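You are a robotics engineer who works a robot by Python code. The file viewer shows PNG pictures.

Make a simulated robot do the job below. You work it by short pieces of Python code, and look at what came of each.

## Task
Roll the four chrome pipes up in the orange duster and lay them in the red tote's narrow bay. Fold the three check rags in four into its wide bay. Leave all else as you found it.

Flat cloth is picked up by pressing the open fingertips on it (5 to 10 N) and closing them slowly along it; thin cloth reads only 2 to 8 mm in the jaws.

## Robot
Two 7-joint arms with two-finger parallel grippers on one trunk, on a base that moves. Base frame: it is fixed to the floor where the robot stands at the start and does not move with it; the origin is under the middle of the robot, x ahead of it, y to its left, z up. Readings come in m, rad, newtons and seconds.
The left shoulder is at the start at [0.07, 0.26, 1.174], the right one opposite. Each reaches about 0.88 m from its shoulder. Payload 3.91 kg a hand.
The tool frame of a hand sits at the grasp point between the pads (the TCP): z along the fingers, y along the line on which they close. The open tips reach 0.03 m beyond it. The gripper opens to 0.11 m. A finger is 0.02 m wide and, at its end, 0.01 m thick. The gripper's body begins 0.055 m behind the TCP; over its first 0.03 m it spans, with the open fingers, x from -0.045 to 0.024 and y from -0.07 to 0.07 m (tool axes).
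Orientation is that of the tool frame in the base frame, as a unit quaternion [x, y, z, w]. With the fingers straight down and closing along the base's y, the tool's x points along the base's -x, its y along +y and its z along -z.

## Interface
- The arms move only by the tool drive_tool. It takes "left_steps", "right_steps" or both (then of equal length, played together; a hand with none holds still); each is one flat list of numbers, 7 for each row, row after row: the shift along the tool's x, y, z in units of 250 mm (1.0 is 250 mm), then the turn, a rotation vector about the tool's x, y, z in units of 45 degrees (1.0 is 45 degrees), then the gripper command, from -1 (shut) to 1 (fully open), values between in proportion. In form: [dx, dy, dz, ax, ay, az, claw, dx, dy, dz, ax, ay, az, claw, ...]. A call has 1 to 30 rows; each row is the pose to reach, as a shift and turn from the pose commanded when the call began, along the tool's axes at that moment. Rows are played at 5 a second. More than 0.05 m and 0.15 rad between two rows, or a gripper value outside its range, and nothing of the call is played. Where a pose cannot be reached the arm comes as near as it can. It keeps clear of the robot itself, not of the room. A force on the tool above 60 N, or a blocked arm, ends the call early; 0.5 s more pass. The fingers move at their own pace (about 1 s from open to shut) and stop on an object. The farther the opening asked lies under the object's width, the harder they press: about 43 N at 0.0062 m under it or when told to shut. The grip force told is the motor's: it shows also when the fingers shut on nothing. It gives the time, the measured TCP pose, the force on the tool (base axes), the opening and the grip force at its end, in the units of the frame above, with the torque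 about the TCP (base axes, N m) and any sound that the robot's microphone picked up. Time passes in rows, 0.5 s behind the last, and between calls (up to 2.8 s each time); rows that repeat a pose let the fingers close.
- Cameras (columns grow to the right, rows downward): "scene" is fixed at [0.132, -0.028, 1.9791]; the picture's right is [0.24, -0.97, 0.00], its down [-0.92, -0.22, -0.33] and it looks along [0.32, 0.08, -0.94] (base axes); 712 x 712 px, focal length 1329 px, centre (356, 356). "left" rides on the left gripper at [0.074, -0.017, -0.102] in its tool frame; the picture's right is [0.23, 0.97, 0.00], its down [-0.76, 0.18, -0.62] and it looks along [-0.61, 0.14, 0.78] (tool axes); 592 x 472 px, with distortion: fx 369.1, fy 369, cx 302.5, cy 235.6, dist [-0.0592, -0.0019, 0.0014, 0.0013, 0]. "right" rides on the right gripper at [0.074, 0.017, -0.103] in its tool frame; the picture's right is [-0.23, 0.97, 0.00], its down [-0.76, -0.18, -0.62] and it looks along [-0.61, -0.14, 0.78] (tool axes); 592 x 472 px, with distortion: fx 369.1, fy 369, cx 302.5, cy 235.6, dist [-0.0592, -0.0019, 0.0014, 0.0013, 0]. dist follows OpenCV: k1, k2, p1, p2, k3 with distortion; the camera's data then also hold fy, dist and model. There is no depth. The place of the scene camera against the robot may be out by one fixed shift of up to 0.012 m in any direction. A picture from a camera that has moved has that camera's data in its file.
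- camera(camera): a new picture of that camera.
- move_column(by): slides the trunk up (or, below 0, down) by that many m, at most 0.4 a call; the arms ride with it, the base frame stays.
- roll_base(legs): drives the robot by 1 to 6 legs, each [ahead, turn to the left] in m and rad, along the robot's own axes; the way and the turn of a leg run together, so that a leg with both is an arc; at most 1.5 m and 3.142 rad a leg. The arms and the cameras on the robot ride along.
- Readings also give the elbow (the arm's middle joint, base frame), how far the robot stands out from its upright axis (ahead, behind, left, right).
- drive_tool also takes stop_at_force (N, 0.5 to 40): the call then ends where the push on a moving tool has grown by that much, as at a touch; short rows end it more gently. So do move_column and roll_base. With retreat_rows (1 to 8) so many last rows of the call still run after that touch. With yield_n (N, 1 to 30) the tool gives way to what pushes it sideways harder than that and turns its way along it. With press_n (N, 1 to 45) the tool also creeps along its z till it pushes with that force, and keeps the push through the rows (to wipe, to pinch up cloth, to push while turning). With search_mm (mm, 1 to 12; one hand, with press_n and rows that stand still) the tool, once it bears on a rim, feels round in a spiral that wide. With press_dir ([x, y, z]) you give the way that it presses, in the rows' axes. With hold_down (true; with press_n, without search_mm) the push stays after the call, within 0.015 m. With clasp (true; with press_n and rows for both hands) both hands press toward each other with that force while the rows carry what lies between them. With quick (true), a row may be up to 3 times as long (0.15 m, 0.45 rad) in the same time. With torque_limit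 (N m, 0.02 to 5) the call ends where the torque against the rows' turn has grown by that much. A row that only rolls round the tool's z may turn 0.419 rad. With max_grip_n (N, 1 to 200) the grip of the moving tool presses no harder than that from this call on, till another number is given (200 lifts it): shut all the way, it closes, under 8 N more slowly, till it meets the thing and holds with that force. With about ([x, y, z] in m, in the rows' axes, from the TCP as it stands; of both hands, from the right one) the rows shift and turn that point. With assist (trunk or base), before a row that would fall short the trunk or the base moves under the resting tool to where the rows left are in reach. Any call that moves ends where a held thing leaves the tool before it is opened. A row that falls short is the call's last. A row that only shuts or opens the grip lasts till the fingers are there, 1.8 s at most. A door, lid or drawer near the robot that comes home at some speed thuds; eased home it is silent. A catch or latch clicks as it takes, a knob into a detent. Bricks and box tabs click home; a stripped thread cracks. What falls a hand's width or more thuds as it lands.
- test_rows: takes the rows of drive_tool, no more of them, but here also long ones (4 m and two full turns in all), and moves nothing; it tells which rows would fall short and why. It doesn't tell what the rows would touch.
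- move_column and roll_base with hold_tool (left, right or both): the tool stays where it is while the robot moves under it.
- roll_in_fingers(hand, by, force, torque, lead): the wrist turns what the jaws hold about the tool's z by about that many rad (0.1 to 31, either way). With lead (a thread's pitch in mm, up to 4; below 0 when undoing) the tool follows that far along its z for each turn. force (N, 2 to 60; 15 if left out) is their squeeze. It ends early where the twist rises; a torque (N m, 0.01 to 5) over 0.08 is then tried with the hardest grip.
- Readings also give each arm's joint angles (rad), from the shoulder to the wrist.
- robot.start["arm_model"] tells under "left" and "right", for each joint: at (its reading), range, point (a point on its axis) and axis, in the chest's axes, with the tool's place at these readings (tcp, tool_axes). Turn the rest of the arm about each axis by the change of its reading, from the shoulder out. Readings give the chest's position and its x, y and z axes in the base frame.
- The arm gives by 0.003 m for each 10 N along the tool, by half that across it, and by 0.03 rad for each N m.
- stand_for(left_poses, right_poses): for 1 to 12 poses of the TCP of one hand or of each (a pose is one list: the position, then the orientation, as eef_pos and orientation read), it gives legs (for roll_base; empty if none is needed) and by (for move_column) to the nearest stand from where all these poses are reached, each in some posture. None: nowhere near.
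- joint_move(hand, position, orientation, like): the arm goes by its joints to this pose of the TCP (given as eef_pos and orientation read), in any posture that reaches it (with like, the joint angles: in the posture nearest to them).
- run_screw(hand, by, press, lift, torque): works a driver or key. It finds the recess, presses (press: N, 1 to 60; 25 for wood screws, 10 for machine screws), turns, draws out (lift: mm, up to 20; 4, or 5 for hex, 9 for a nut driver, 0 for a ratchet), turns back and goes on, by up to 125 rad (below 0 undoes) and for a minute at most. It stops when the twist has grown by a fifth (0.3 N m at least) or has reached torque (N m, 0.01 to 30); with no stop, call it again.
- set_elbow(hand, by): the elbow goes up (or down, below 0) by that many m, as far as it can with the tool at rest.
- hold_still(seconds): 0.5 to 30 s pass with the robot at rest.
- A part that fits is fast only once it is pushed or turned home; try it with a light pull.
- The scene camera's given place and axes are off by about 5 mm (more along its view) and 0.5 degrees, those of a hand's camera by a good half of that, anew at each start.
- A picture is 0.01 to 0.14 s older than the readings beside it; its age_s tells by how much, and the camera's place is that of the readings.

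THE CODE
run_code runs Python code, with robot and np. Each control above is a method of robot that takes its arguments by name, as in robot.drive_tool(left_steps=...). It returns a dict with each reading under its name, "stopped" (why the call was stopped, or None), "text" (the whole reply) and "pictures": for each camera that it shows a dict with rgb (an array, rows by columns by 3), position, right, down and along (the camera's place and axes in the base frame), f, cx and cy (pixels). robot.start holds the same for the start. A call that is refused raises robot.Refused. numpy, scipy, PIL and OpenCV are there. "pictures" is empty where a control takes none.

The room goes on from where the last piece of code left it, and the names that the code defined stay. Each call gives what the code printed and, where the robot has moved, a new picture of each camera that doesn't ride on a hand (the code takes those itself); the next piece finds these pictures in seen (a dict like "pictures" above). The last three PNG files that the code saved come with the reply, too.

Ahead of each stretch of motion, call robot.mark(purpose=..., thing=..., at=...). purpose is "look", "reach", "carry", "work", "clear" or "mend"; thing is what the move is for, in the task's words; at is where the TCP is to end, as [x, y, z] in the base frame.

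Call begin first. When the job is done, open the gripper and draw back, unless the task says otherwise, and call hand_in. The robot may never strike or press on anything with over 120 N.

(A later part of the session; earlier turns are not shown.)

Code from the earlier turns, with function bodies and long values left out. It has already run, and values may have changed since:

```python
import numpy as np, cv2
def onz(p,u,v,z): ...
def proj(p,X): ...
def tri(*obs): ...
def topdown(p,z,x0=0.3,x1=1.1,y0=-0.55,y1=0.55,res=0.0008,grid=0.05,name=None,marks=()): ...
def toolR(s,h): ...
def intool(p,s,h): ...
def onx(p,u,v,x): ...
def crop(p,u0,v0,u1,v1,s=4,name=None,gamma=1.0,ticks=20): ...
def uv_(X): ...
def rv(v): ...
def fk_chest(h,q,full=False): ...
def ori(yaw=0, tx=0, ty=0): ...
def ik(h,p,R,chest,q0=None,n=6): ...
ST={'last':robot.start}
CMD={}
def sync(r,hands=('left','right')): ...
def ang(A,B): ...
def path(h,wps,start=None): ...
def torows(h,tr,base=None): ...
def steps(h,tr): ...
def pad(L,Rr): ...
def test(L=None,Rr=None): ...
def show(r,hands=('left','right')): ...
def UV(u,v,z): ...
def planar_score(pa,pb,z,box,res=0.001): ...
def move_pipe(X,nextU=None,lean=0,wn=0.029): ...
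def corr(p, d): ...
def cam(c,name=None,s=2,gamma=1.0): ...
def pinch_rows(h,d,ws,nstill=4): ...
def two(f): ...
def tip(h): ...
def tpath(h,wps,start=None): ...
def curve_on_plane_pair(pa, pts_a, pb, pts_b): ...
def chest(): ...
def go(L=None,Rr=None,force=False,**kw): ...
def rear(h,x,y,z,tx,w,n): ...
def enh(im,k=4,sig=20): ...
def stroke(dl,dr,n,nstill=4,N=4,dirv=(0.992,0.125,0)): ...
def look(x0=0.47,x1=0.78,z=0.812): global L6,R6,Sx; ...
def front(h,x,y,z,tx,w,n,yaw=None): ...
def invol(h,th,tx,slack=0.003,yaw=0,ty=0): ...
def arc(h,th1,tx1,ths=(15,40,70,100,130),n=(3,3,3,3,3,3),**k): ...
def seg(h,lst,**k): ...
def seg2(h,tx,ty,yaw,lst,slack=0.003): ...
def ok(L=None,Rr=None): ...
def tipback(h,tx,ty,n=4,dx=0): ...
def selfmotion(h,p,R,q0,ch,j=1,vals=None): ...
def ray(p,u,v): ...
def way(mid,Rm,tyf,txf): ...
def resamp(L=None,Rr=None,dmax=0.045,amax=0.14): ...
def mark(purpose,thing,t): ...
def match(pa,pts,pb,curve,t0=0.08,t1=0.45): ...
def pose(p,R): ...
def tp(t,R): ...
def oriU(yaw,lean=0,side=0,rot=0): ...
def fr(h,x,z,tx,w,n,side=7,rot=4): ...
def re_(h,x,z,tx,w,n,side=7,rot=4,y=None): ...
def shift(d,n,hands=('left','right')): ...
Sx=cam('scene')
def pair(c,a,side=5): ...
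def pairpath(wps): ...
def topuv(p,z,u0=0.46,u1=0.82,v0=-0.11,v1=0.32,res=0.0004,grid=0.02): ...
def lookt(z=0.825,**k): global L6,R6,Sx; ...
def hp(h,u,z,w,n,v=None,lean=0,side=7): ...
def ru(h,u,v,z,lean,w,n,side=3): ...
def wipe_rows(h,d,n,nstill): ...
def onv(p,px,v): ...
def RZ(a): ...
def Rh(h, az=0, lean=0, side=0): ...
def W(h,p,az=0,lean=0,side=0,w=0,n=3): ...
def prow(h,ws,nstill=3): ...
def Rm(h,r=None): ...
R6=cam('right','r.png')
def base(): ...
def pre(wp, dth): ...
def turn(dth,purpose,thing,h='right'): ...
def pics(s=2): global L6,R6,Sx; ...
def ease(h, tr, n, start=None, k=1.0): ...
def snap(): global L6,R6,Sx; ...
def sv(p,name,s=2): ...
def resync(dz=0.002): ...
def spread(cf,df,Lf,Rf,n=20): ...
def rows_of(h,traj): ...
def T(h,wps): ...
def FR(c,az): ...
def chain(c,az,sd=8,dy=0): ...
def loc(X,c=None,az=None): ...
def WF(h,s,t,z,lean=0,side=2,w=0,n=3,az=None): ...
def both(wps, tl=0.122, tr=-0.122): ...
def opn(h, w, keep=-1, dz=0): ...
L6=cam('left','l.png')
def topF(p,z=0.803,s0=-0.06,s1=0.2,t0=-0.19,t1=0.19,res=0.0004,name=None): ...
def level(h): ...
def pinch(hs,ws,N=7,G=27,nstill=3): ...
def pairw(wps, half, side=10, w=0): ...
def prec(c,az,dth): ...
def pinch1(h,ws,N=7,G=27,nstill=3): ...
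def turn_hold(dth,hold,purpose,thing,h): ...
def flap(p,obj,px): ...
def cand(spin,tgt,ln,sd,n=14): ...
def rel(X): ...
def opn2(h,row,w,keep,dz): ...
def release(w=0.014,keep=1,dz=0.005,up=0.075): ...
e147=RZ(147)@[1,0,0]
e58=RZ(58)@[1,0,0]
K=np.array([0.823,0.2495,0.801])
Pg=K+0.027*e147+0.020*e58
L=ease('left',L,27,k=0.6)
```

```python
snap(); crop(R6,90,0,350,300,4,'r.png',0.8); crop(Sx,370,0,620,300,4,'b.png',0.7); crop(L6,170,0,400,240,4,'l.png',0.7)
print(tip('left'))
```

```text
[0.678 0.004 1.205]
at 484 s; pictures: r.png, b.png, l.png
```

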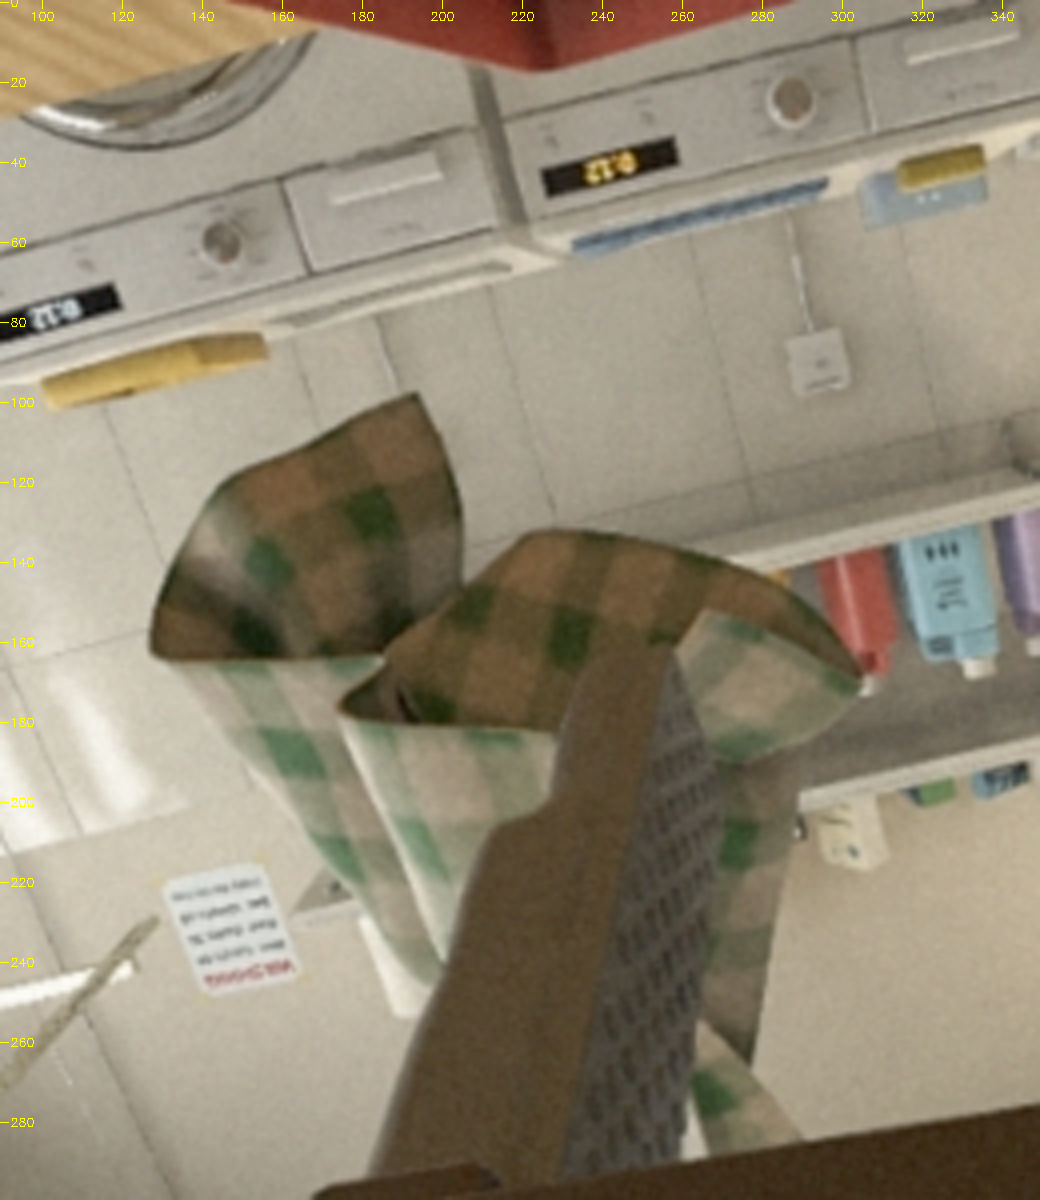

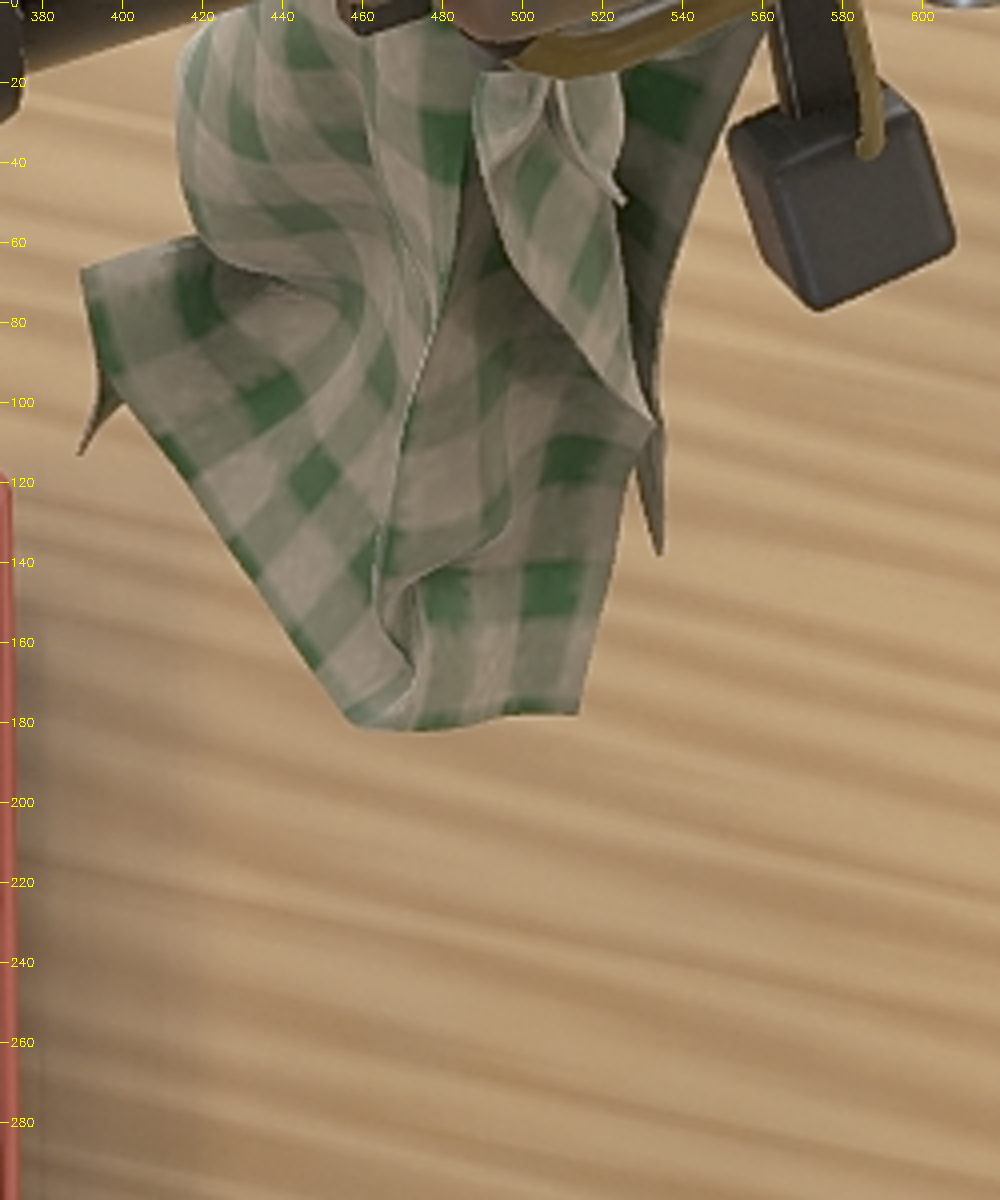

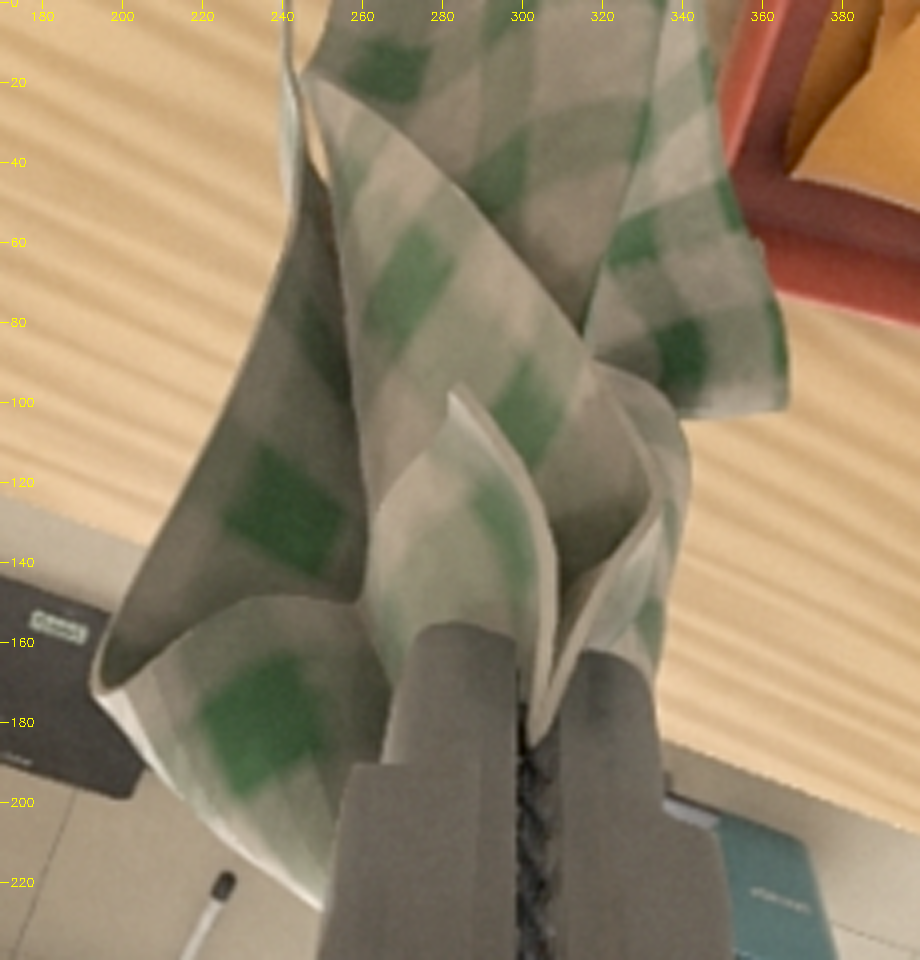

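```python
snap()
sv(L6,'a.png'); sv(R6,'b.png'); sv(Sx,'c.png')
import inspect
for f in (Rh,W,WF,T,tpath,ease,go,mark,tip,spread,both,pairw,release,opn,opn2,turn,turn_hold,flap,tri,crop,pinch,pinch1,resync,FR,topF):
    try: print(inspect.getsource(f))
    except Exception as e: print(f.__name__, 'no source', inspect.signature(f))
```

```text
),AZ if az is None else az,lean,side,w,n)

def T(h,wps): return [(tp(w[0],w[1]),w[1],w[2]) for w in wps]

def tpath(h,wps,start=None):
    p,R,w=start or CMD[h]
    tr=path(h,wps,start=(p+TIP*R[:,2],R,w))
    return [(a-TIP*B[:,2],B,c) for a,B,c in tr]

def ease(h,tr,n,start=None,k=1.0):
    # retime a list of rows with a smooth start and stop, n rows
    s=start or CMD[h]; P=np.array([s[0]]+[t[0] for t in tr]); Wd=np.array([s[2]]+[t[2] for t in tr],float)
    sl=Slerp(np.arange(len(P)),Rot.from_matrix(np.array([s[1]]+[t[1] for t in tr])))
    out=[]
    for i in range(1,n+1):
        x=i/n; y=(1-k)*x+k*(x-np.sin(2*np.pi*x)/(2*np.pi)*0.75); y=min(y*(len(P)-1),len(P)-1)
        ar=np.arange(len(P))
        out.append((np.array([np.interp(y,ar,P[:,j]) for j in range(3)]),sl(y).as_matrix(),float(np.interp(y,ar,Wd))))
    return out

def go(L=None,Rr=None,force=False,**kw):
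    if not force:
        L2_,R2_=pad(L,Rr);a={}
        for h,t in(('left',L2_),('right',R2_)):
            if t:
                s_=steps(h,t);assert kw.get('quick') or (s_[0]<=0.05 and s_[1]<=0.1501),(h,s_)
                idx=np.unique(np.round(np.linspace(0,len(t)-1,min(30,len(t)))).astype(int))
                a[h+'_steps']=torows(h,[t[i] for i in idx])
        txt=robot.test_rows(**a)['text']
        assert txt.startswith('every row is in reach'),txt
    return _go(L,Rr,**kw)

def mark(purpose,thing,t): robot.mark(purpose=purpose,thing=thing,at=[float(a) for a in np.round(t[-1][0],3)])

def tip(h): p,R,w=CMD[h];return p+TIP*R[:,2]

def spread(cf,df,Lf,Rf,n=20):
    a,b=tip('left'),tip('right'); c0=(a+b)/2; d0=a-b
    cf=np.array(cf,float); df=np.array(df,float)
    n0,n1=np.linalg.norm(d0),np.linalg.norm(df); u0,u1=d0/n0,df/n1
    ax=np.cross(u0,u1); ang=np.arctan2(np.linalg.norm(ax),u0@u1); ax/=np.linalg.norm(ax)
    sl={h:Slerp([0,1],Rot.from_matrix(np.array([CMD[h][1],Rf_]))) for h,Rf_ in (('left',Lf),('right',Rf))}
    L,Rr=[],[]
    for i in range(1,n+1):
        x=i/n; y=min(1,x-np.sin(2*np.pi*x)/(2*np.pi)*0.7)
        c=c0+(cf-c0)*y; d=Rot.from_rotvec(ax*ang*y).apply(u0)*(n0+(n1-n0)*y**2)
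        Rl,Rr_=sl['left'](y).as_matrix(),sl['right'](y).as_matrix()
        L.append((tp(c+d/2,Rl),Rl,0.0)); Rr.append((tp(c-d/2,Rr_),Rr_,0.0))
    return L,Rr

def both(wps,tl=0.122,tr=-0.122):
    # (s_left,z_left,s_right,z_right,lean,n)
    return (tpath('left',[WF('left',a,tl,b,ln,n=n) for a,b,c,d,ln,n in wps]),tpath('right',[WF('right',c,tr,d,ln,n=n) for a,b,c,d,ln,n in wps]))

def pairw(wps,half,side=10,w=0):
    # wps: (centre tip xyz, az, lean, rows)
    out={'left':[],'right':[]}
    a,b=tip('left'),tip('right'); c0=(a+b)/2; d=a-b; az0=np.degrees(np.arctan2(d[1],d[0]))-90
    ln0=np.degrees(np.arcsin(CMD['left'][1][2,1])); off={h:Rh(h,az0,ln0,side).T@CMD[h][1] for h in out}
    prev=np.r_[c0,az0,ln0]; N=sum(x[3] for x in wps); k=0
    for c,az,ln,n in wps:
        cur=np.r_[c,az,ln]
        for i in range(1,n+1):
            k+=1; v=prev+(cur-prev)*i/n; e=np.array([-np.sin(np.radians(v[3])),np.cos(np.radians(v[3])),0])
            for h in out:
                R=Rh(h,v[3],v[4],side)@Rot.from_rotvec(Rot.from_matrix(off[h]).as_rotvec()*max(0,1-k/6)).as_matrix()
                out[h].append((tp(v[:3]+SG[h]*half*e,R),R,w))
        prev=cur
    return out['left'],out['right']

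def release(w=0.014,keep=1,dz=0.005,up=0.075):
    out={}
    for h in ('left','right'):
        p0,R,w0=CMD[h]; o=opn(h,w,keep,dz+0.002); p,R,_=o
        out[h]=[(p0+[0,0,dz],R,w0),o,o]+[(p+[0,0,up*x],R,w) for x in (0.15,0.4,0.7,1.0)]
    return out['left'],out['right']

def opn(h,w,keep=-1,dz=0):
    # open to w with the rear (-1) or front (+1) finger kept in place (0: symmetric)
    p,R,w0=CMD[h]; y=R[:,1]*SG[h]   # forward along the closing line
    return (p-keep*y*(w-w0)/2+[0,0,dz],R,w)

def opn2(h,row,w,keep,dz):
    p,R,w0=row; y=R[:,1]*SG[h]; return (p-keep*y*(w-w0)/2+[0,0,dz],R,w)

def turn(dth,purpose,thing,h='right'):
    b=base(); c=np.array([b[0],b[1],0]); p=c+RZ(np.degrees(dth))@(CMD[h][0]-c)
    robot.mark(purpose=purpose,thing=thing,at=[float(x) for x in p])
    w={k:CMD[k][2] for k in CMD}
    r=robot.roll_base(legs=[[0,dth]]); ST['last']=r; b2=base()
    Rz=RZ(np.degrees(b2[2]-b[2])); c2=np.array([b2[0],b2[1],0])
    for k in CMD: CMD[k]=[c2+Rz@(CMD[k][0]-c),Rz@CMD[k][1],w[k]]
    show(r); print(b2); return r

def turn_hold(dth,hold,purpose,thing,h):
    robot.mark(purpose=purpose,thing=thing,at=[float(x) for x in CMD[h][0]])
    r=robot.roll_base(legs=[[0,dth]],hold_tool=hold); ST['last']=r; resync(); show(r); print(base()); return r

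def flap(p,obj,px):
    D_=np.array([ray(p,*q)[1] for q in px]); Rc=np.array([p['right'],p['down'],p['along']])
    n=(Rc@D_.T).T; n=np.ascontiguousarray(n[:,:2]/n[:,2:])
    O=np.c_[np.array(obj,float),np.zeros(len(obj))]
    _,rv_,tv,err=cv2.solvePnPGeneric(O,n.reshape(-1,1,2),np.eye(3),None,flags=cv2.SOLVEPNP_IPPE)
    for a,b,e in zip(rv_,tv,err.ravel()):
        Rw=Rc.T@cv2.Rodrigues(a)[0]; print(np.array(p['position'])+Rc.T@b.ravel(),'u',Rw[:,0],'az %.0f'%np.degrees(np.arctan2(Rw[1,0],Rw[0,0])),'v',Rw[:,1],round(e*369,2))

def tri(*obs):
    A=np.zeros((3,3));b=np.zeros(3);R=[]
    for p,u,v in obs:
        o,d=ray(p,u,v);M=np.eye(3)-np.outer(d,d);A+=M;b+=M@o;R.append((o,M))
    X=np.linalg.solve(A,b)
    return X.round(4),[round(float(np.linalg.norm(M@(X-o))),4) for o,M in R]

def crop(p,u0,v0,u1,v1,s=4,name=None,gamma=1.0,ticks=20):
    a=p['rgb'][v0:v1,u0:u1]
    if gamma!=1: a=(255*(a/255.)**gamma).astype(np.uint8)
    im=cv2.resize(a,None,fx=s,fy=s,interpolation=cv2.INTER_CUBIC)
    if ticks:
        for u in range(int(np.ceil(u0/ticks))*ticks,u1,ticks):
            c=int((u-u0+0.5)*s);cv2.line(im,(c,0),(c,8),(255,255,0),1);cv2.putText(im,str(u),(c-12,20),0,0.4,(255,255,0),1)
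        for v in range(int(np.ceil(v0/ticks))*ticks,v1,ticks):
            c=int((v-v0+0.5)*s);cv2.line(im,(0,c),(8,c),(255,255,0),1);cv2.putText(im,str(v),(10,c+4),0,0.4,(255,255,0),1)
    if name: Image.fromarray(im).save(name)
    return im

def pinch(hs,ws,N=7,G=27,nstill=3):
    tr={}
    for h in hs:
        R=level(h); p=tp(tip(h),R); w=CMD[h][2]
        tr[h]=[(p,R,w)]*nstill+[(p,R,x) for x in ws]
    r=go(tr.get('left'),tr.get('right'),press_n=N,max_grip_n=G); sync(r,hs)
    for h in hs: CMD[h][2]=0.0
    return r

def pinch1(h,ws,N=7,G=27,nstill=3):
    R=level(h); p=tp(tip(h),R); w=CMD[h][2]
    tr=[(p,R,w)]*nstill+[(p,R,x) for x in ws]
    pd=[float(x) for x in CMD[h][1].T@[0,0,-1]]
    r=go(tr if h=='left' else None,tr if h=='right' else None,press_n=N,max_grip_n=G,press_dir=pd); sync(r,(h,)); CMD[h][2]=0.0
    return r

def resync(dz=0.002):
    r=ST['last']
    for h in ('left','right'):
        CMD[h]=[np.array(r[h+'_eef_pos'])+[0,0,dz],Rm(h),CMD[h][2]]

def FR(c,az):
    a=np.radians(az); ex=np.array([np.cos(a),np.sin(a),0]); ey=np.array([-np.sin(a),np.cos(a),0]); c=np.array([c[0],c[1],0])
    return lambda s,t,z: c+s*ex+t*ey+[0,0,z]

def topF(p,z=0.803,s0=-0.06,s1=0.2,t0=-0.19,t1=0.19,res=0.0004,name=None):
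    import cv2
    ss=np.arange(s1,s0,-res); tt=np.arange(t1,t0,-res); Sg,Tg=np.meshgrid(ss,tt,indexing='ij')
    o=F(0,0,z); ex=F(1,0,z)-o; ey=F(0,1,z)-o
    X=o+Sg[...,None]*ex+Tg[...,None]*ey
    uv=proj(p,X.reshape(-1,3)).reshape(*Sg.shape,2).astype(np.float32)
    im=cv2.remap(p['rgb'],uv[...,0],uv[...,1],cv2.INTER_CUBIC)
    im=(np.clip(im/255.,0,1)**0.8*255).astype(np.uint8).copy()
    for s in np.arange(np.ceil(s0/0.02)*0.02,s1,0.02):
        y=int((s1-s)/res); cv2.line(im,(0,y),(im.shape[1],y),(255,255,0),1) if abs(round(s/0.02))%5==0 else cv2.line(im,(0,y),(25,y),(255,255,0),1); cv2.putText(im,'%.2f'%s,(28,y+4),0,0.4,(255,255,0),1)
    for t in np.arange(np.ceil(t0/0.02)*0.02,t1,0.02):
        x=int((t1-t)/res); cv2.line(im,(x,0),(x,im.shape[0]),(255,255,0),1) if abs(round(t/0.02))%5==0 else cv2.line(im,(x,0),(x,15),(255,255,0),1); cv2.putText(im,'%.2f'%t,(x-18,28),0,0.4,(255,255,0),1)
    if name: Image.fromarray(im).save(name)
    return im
at 484 s; pictures: a.png, b.png, c.png
```

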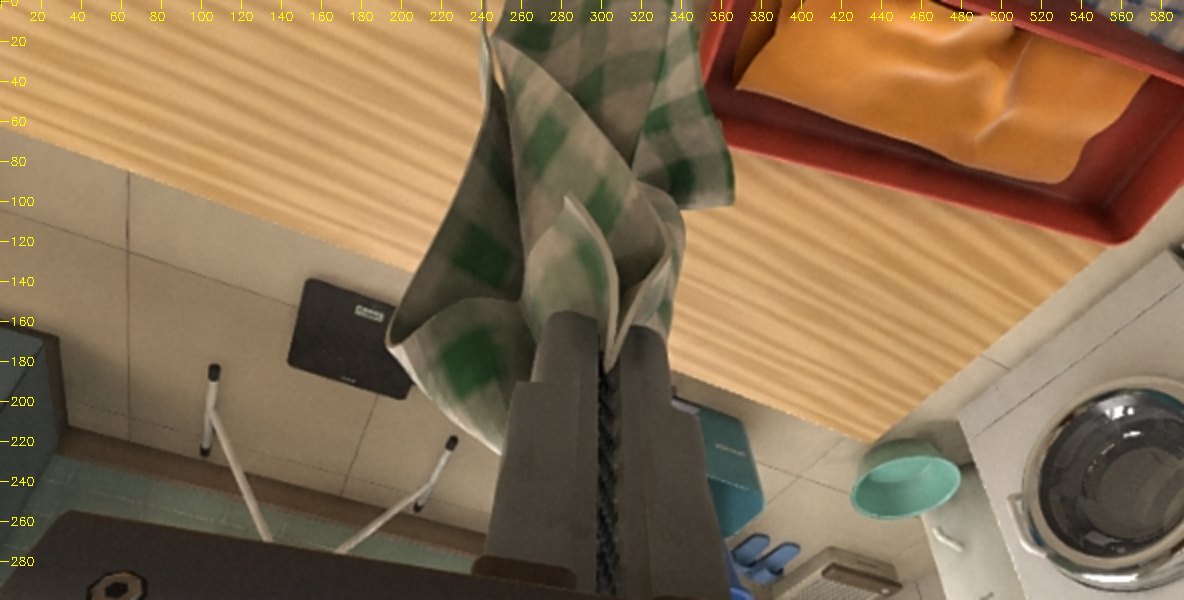

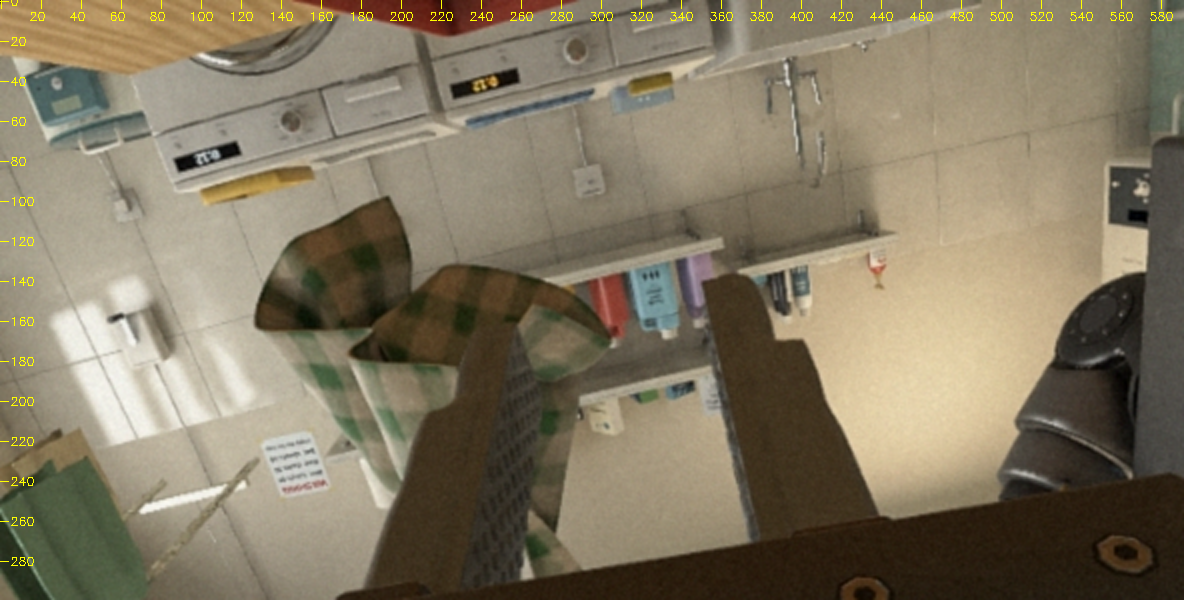

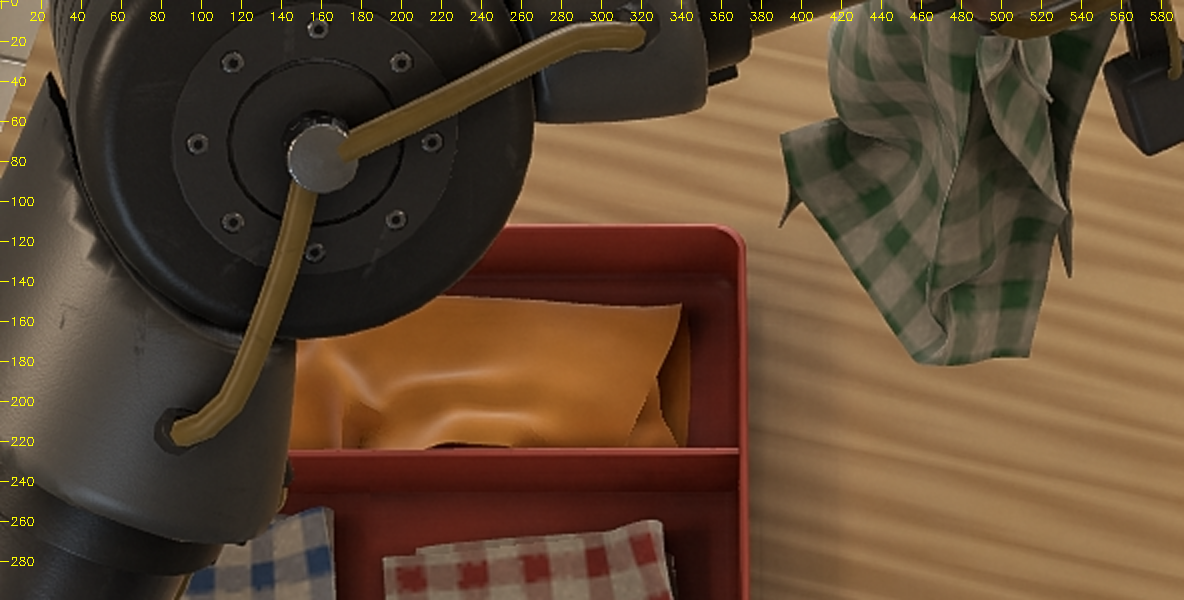

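```python
crop(R6,110,80,330,300,5,'a.png',0.7)
crop(Sx,370,0,590,200,5,'b.png',0.7)
crop(L6,180,0,380,240,4,'c.png',0.7)
for p in (L6,R6,Sx): print(p['position'],p['right'],p['down'],p['along'])
print(CMD)
```

```text
[ 0.585 -0.044  1.316] [-0.468  0.883  0.   ] [0.54  0.286 0.792] [ 0.699  0.371 -0.611]
[ 0.635 -0.298  0.966] [-0.972 -0.092  0.217] [ 0.235 -0.391  0.89 ] [0.003 0.916 0.402]
[ 0.132 -0.028  1.979] [ 0.238 -0.971  0.   ] [-0.916 -0.225 -0.333] [ 0.324  0.08  -0.943]
{'left': [array([0.672, 0.   , 1.234]), array([[-0.942, -0.259,  0.212],
       [-0.24 ,  0.964,  0.111],
       [-0.233,  0.054, -0.971]]), 0.0], 'right': [array([ 0.634, -0.179,  1.017]), array([[ 0.034, -0.99 , -0.135],
       [-0.24 , -0.139,  0.961],
       [-0.97 ,  0.   , -0.242]]), np.float64(0.038)]}
at 484 s; pictures: a.png, b.png, c.png
```

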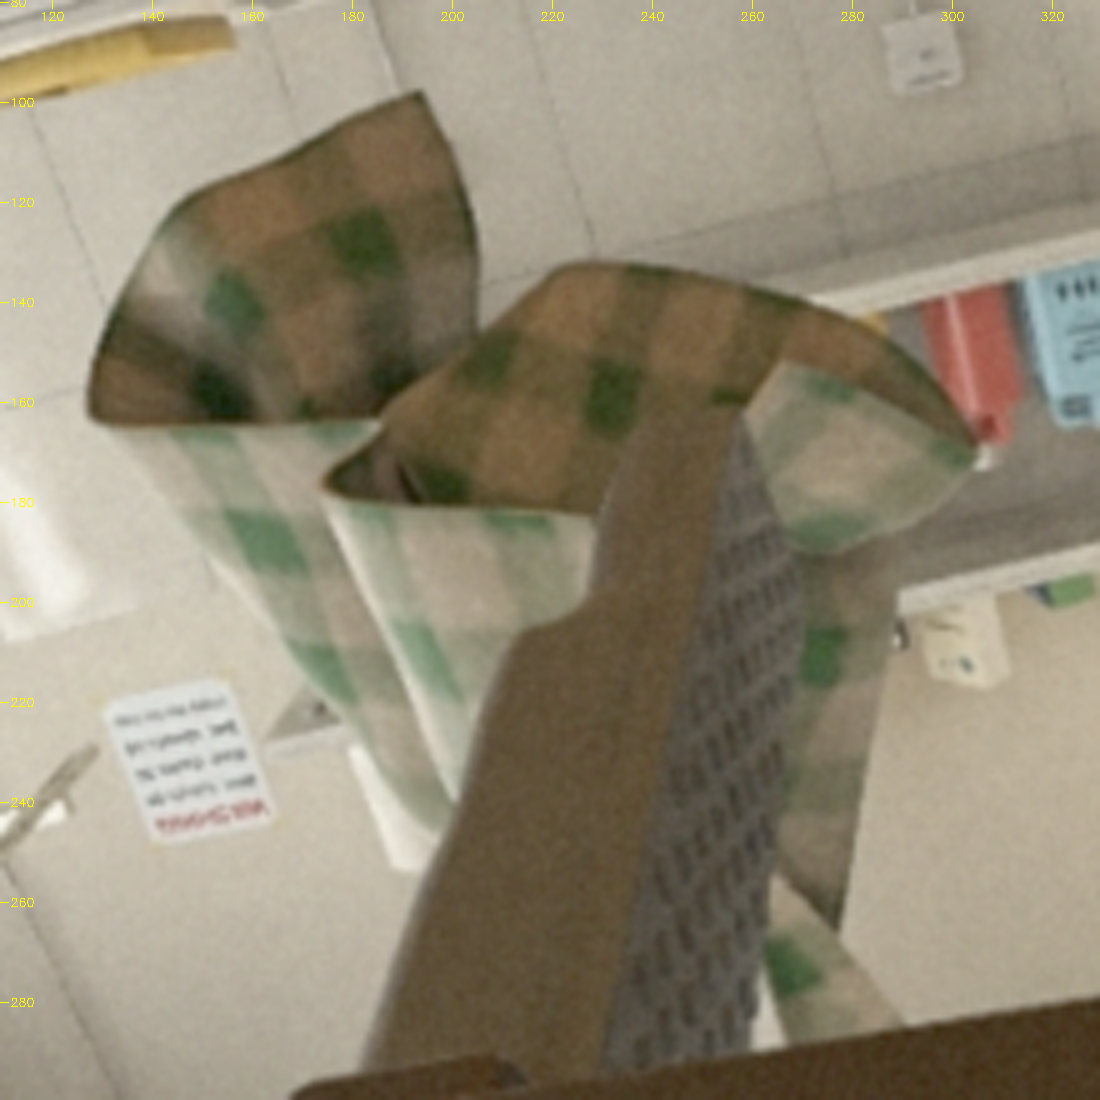

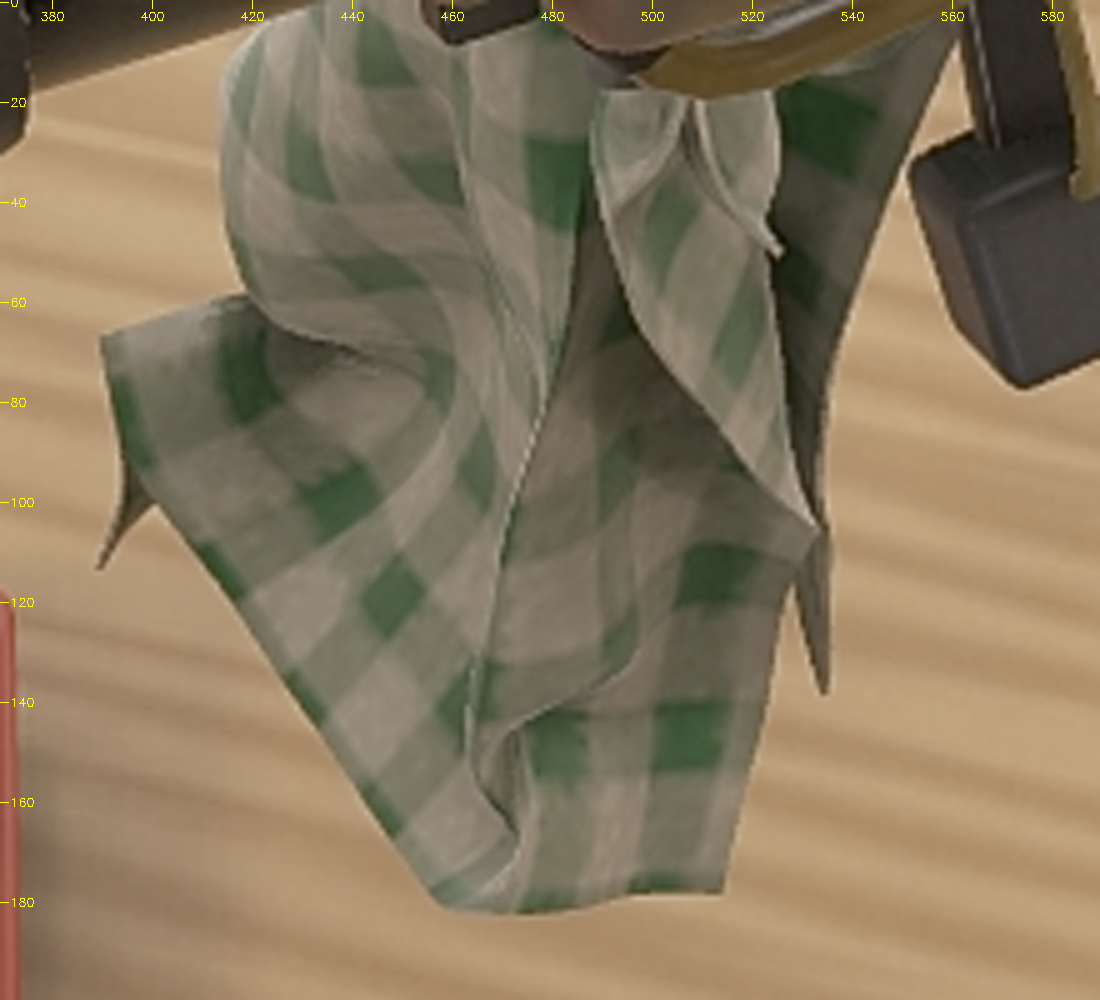

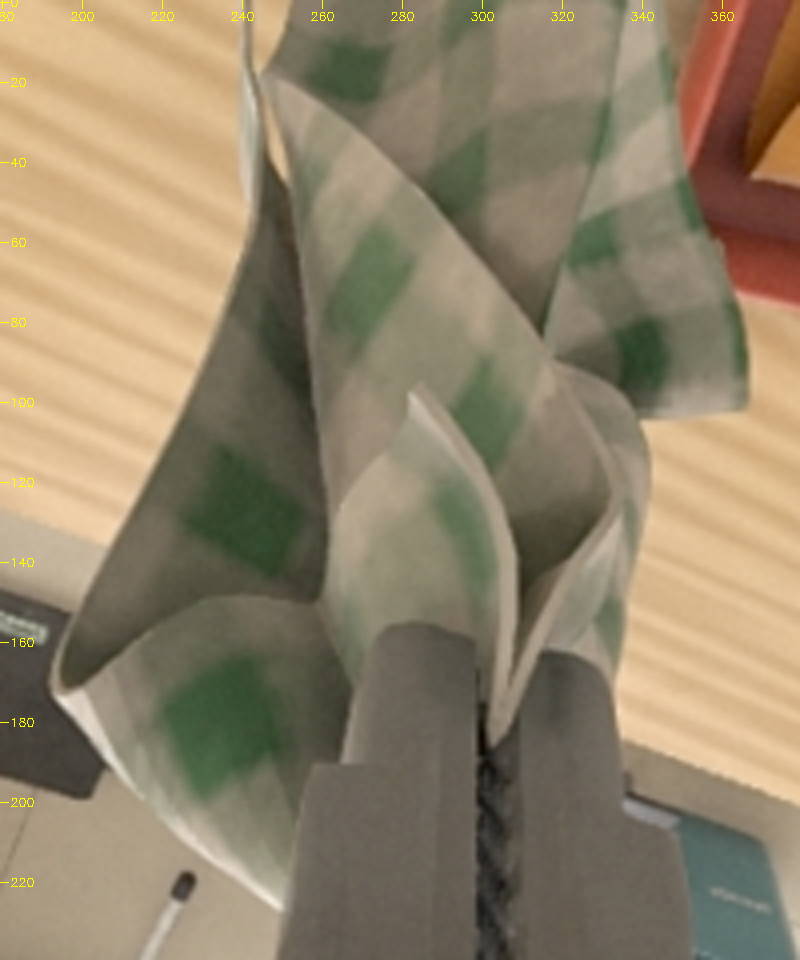

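```python
Rp={'A':(193.5,98),'B':(128,162),'C':(175,177),'D':(222,133),'E':(305,171),'Fc':(266,152),'G':(146,120)}
Sp={'t1':(389,113),'f1':(389.5,67),'f2':(458,181),'c':(514,178),'t2':(534,138),'f3':(532,107),'f4':(561,5),'h':(525,50)}
for a,p in Rp.items():
    for b,q in Sp.items():
        X,e=tri((R6,*p),(Sx,*q))
        if max(e)<0.009: print(a,b,X,e, 'L6',proj(L6,np.array([X])).round(0))
print(tip('left'))
```

```text
A t1 [0.705 0.083 0.965] [0.0014, 0.0014] L6 [[361.  50.]]
A c [ 0.678 -0.036  0.962] [0.0073, 0.0073] L6 [[258. -48.]]
B f3 [ 0.733 -0.039  0.991] [0.0082, 0.0082] L6 [[226.  26.]]
C f3 [ 0.712 -0.036  1.012] [0.0016, 0.0016] L6 [[234.  16.]]
D t1 [0.686 0.079 1.002] [0.0032, 0.0032] L6 [[374.  49.]]
D c [ 0.665 -0.036  0.988] [0.0084, 0.0084] L6 [[262. -55.]]
E f2 [0.618 0.008 1.041] [0.0031, 0.0031] L6 [[353. -72.]]
E c [ 0.627 -0.034  1.034] [0.0043, 0.0043] L6 [[285. -99.]]
Fc t1 [0.657 0.076 1.034] [0.0063, 0.0063] L6 [[400.  34.]]
Fc c [ 0.645 -0.035  1.011] [0.0016, 0.0016] L6 [[273. -75.]]
G f1 [0.753 0.091 0.971] [0.0075, 0.0075] L6 [[341.  96.]]
G t2 [ 0.712 -0.045  0.969] [0.0045, 0.0045] L6 [[231.  -9.]]
G f3 [ 0.726 -0.034  0.975] [0.0065, 0.0065] L6 [[236.  14.]]
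[0.678 0.004 1.205]
at 484 s; pictures: none, as the robot has not moved
```

```python
def online(pa,q,pb,l0,l1):
    o,d=ray(pa,*q); ob,d0=ray(pb,*l0); _,d1=ray(pb,*l1); n=np.cross(d0,d1); t=((ob-o)@n)/(d@n); X=o+t*d
    return X.round(4),proj(pb,np.array([X])).round(0)
print('t2',online(Sx,(534.5,139),R6,(190,180.5),(229,183)))
print('f3',online(Sx,(532,107),R6,(266,152),(258,162)), tri((Sx,532.5,107),(L6,245,18)))
print('f4',tri((Sx,561,5),(L6,193,172)),'h',tri((Sx,525.5,50),(L6,283,96)))
for q in ((175,177),(200,181),(229,183)):
    o,d=ray(R6,*q); print(q,o+d*(-0.043-o[1])/d[1])
print(base(), ST['last']['right_joint_angles'] if 'right_joint_angles' in ST['last'] else [k for k in ST['last']])
```

```text
t2 (array([ 0.674, -0.043,  1.026]), array([[234., 183.]]))
f3 (array([ 0.691, -0.035,  1.045]), array([[220., 210.]])) (array([ 0.701, -0.033,  1.031]), [0.0035, 0.0035])
f4 (array([ 0.637, -0.039,  1.263]), [0.0015, 0.0015]) h (array([ 0.643, -0.02 ,  1.204]), [0.005, 0.005])
(175, 177) [ 0.712 -0.043  1.012]
(200, 181) [ 0.696 -0.043  1.019]
(229, 183) [ 0.677 -0.043  1.025]
[ 0.122 -0.009  0.065] ['stopped', 'text', 't', 'left_eef_pos', 'left_orientation', 'left_contact_force', 'left_wrist_torque', 'left_width', 'left_finger_force', 'left_joint angles', 'left_elbow', 'right_eef_pos', 'right_orientation', 'right_contact_force', 'right_wrist_torque', 'right_width', 'right_finger_force', 'right_joint angles', 'right_elbow', "left joints allow a turn about the tool's z of", 'trunk travel left (down, up)', 'robot x, y, heading', 'stands out', 'chest position', 'chest axes', 'pictures']
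at 484 s; pictures: none, as the robot has not moved
```

```python
print(ST['last']['right_joint angles'], ST['last']['right_elbow'], ST['last']['left_joint angles'])
print([ (j['range']) for j in robot.start['arm_model']['right']['joints']] if 'joints' in robot.start['arm_model']['right'] else robot.start['arm_model']['right'].keys())
resync()
t2=np.array([0.674,-0.043,1.026])
for azp,side in ((8,76),(15,76),(20,76),(15,66),(8,66)):
    f=np.array([np.cos(np.radians(azp)),np.sin(np.radians(azp)),0]); nn=np.array([-f[1],f[0],0])
    R=Rh('right',azp-90,0,side)
    g=t2+0.022*f+[0,0,0.012]-0.006*nn
    pre=g-0.068*R[:,2]
    tr=tpath('right',[W('right',pre,azp-90,0,side,0.026,14),W('right',g,azp-90,0,side,0.026,4)])
    print(azp,side,pre.round(3),steps('right',tr),ok(None,tr)[1][:400])
```

```text
[1.253, 1.025, -1.515, 1.742, -0.426, 0.82, 0.969] [0.441, -0.554, 1.151] [2.354, -0.264, -2.004, 1.1, -1.429, 0.717, 3.011]
dict_keys(['at', 'range', 'point', 'axis', 'slides', 'tcp', 'tool_axes'])
8 76 [ 0.631 -0.055  1.054] (np.float64(0.0229), np.float64(0.156)) right hand would fall short: row 9, 10, 11, 12, 13, 14, 15, 16, 17, 18 (row 9: joint 4 at its end (1 is at the shoulder); short by 0.003 m and 0.035 rad; another posture of the arm reaches the last pose; with assist the robot looks for a place from which the rows are in reach)
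15 76 [ 0.633 -0.06   1.054] (np.float64(0.0226), np.float64(0.144)) right hand would fall short: row 10, 11, 12, 13, 14, 15, 16, 17, 18 (row 10: joint 4 at its end (1 is at the shoulder); short by 0.006 m and 0.052 rad; another posture of the arm reaches the last pose; with assist the robot looks for a place from which the rows are in reach)
20 76 [ 0.635 -0.064  1.054] (np.float64(0.0223), np.float64(0.136)) right hand would fall short: row 11, 12, 13, 14, 15, 16, 17, 18 (row 11: joint 4 at its end (1 is at the shoulder); short by 0.01 m and 0.087 rad; another posture of the arm reaches the last pose; with assist the robot looks for a place from which the rows are in reach)
15 66 [ 0.637 -0.059  1.066] (np.float64(0.0224), np.float64(0.145)) right hand would fall short: row 10, 11, 12, 13, 14 (row 10: joint 4 at its end (1 is at the shoulder); short by 0.012 m and 0.122 rad; another posture of the arm reaches the last pose; with assist the robot looks for a place from which the rows are in reach)
8 66 [ 0.635 -0.055  1.066] (np.float64(0.0227), np.float64(0.157)) right hand would fall short: row 9, 10, 11, 12, 13, 14 (row 9: joint 4 at its end (1 is at the shoulder); short by 0.008 m and 0.087 rad; another posture of the arm reaches the last pose; with assist the robot looks for a place from which the rows are in reach)
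at 484 s; pictures: scene
```

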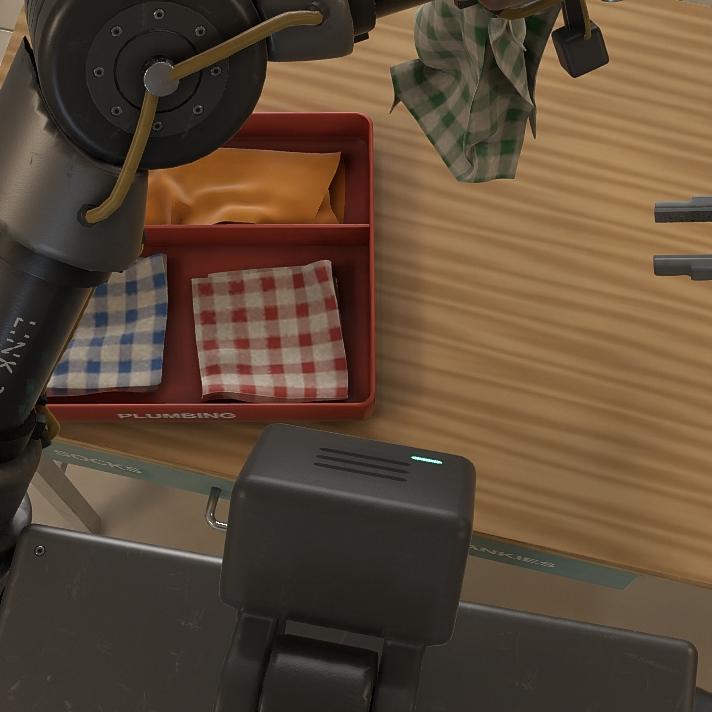

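```python
pL,RL,_=CMD['left']
def plan(d,daz,azp,side,n=14):
    d=np.array(d,float); Q=RZ(daz); t0=tip('left')
    L=tpath('left',[(t0+d,Q@RL,0.0,n)])
    c=t0+d+Q@(t2-t0); a=azp+daz
    f=np.array([np.cos(np.radians(a)),np.sin(np.radians(a)),0]); nn=np.array([-f[1],f[0],0])
    R=Rh('right',a-90,0,side); g=c+0.022*f+[0,0,0.012]-0.006*nn; pre=g-0.068*R[:,2]
    tr=tpath('right',[W('right',pre,a-90,0,side,0.026,n),W('right',g,a-90,0,side,0.026,3)])
    return L,tr,c
for d,daz in (((0.08,0,0),0),((0.12,0,0),0),((0.16,0,0),0),((0.08,0.06,0),5),((0.12,0.06,-0.03),5),((0.12,0,-0.05),0),((0.15,0.0,-0.05),0),((0.15,0.05,-0.05),8)):
    L,tr,c=plan(d,daz,12,76); print(d,daz,ok(L,tr)[1][:330])
```

```text
(0.08, 0, 0) 0 left hand would fall short: row 3, 4, 5, 6, 7, 8, 9, 10, 11, 12, 13, 14, 15, 16, 17 (row 3: the arm would meet the robot's body; short by 0.004 m and 0.0 rad; the last pose is in reach with the trunk moved by 0.15 m; with assist the robot looks for a place from which the rows are in reach)
right hand would fall short: row 13 (ro
(0.12, 0, 0) 0 left hand would fall short: row 2, 3, 4, 5, 6, 7, 8, 9, 10, 11, 12, 13, 14, 15, 16, 17 (row 2: the arm would meet the robot's body; short by 0.004 m and 0.0 rad; the last pose is in reach with the trunk moved by 0.05 m; with assist the robot looks for a place from which the rows are in reach)
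(0.16, 0, 0) 0 left hand would fall short: row 2, 3, 4, 5, 6, 7, 8, 9, 10, 11, 12, 13, 14, 15, 16, 17 (row 2: the arm would meet the robot's body; short by 0.007 m and 0.0 rad; the last pose is in reach with the trunk moved by 0.15 m; with assist the robot looks for a place from which the rows are in reach)
(0.08, 0.06, 0) 5 left hand would fall short: row 9, 10, 11, 12, 13, 14, 15, 16, 17 (row 9: the arm would meet the robot's body; short by 0.009 m and 0.0 rad; the last pose is in reach with the trunk moved by 0.05 m; with assist the robot looks for a place from which the rows are in reach)
(0.12, 0.06, -0.03) 5 left hand would fall short: row 6, 7, 8, 9, 10, 11, 12, 13, 14, 15, 16, 17 (row 6: the arm would meet the robot's body; short by 0.01 m and 0.0 rad; another posture of the arm reaches the last pose; with assist the robot looks for a place from which the rows are in reach)
(0.12, 0, -0.05) 0 left hand would fall short: row 3, 4, 5, 6, 7, 8, 9, 10, 11, 12, 13, 14, 15, 16, 17 (row 3: the arm would meet the robot's body; short by 0.007 m and 0.0 rad; another posture of the arm reaches the last pose; with assist the robot looks for a place from which the rows are in reach)
(0.15, 0.0, -0.05) 0 left hand would fall short: row 3, 4, 5, 6, 7, 8, 9, 10, 11, 12, 13, 14, 15, 16, 17 (row 3: the arm would meet the robot's body; short by 0.011 m and 0.0 rad; the last pose is in reach with the trunk moved by 0.1 m; with assist the robot looks for a place from which the rows are in reach)
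(0.15, 0.05, -0.05) 8 left hand would fall short: row 4, 5, 6, 7, 8, 9, 10, 11, 12, 13, 14, 15, 16, 17 (row 4: the arm would meet the robot's body; short by 0.011 m and 0.017 rad; another posture of the arm reaches the last pose; with assist the robot looks for a place from which the rows are in reach)
at 484 s; pictures: scene
```

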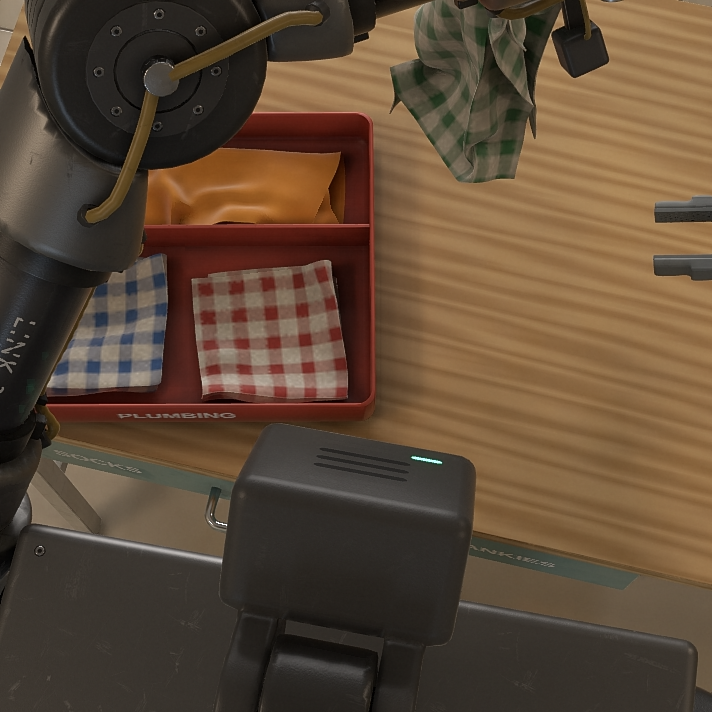

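```python
r=ST['last']; print(r['trunk travel left (down, up)'],r['chest position'],r['left_elbow']); print(robot.start['arm_model']['right']['range'])
def okh(h,tr):
    txt=ok(tr if h=='left' else None,tr if h=='right' else None)[1]
    return 'OK' if txt.startswith('every') else txt[txt.find('row'):][:150]
for d,daz in (((0,0.06,0),0),((0.04,0.08,0),0),((0.06,0.10,0),0),((0.08,0.12,-0.04),0),((0.08,0.16,0),8),((0.04,0.06,-0.06),0),((0.1,0.06,0),-10),((0.12,0.1,0),-5)):
    L,tr,c=plan(d,daz,14,68); print(d,daz,'| L',okh('left',L),'| R',okh('right',tr))
```

```text
[-0.73, 0.21] [0.1216, -0.0068, 1.219] [0.444, 0.15, 1.463]
[[-1.15192, 2.96706], [-0.40143, 2.56563], [-2.56563, 2.56563], [0.03491, 2.51327], [-1.46608, 1.46608], [-2.00713, 2.00713], [-3.00197, 3.00197]]
(0, 0.06, 0) 0 | L OK | R OK
(0.04, 0.08, 0) 0 | L OK | R OK
(0.06, 0.1, 0) 0 | L OK | R row 10, 11, 12, 13, 14, 15, 16, 17 (row 10: the arm can't take that pose from this posture; short by 0.008 m and 0.052 rad; another posture of the arm
(0.08, 0.12, -0.04) 0 | L OK | R OK
(0.08, 0.16, 0) 8 | L OK | R row 13 (row 13: joint 5, 7 at its end (1 is at the shoulder); short by 0.008 m and 0.035 rad; another posture of the arm reaches the last pose; with a
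(0.04, 0.06, -0.06) 0 | L OK | R OK
(0.1, 0.06, 0) -10 | L row 11, 12, 13, 14 (row 11: the arm would meet the robot's body; short by 0.006 m and 0.017 rad; the last pose is in reach with the trunk moved by 0.0 | R row 10, 11, 12, 13, 14, 15, 16, 17 (row 10: the arm can't take that pose from this posture; short by 0.018 m and 0.122 rad; another posture of the arm
(0.12, 0.1, 0) -5 | L row 13, 14 (row 13: joint 3 at its end (1 is at the shoulder); short by 0.008 m and 0.0 rad; another posture of the arm reaches the last pose; with as | R row 11, 12, 13, 14, 15 (row 11: joint 5, 7 at its end (1 is at the shoulder); short by 0.02 m and 0.122 rad; another posture of the arm reaches the la
at 484 s; pictures: scene
```

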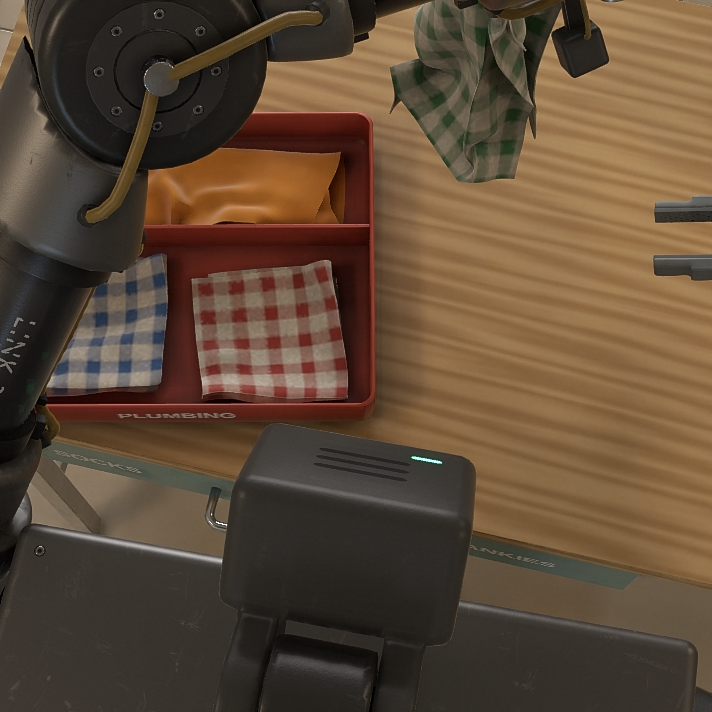

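```python
L,tr,c=plan((0.02,0.06,-0.03),0,14,68,n=15)
print(ok(L,tr)[1][:300])
Lr=ease('left',L,15,k=0.9); Rr=ease('right',tr[:15],15,k=0.25)
print(steps('left',Lr),steps('right',Rr),c)
mark('reach','green check rag (second corner)',Rr)
r=go(Lr,Rr)
```

```text
every row is in reach
(np.float64(0.0101), np.float64(0.0)) (np.float64(0.018), np.float64(0.16)) [0.694 0.017 0.996]
Traceback (most recent call last):
  File "code224", line 6, in <module>
    r=go(Lr,Rr)
  File "code29", line 8, in go
    s_=steps(h,t);assert kw.get('quick') or (s_[0]<=0.05 and s_[1]<=0.1501),(h,s_)
                         ^^^^^^^^^^^^^^^^^^^^^^^^^^^^^^^^^^^^^^^^^^^^^^^^^^
AssertionError: ('right', (np.float64(0.018), np.float64(0.16)))
at 484 s; pictures: scene
```

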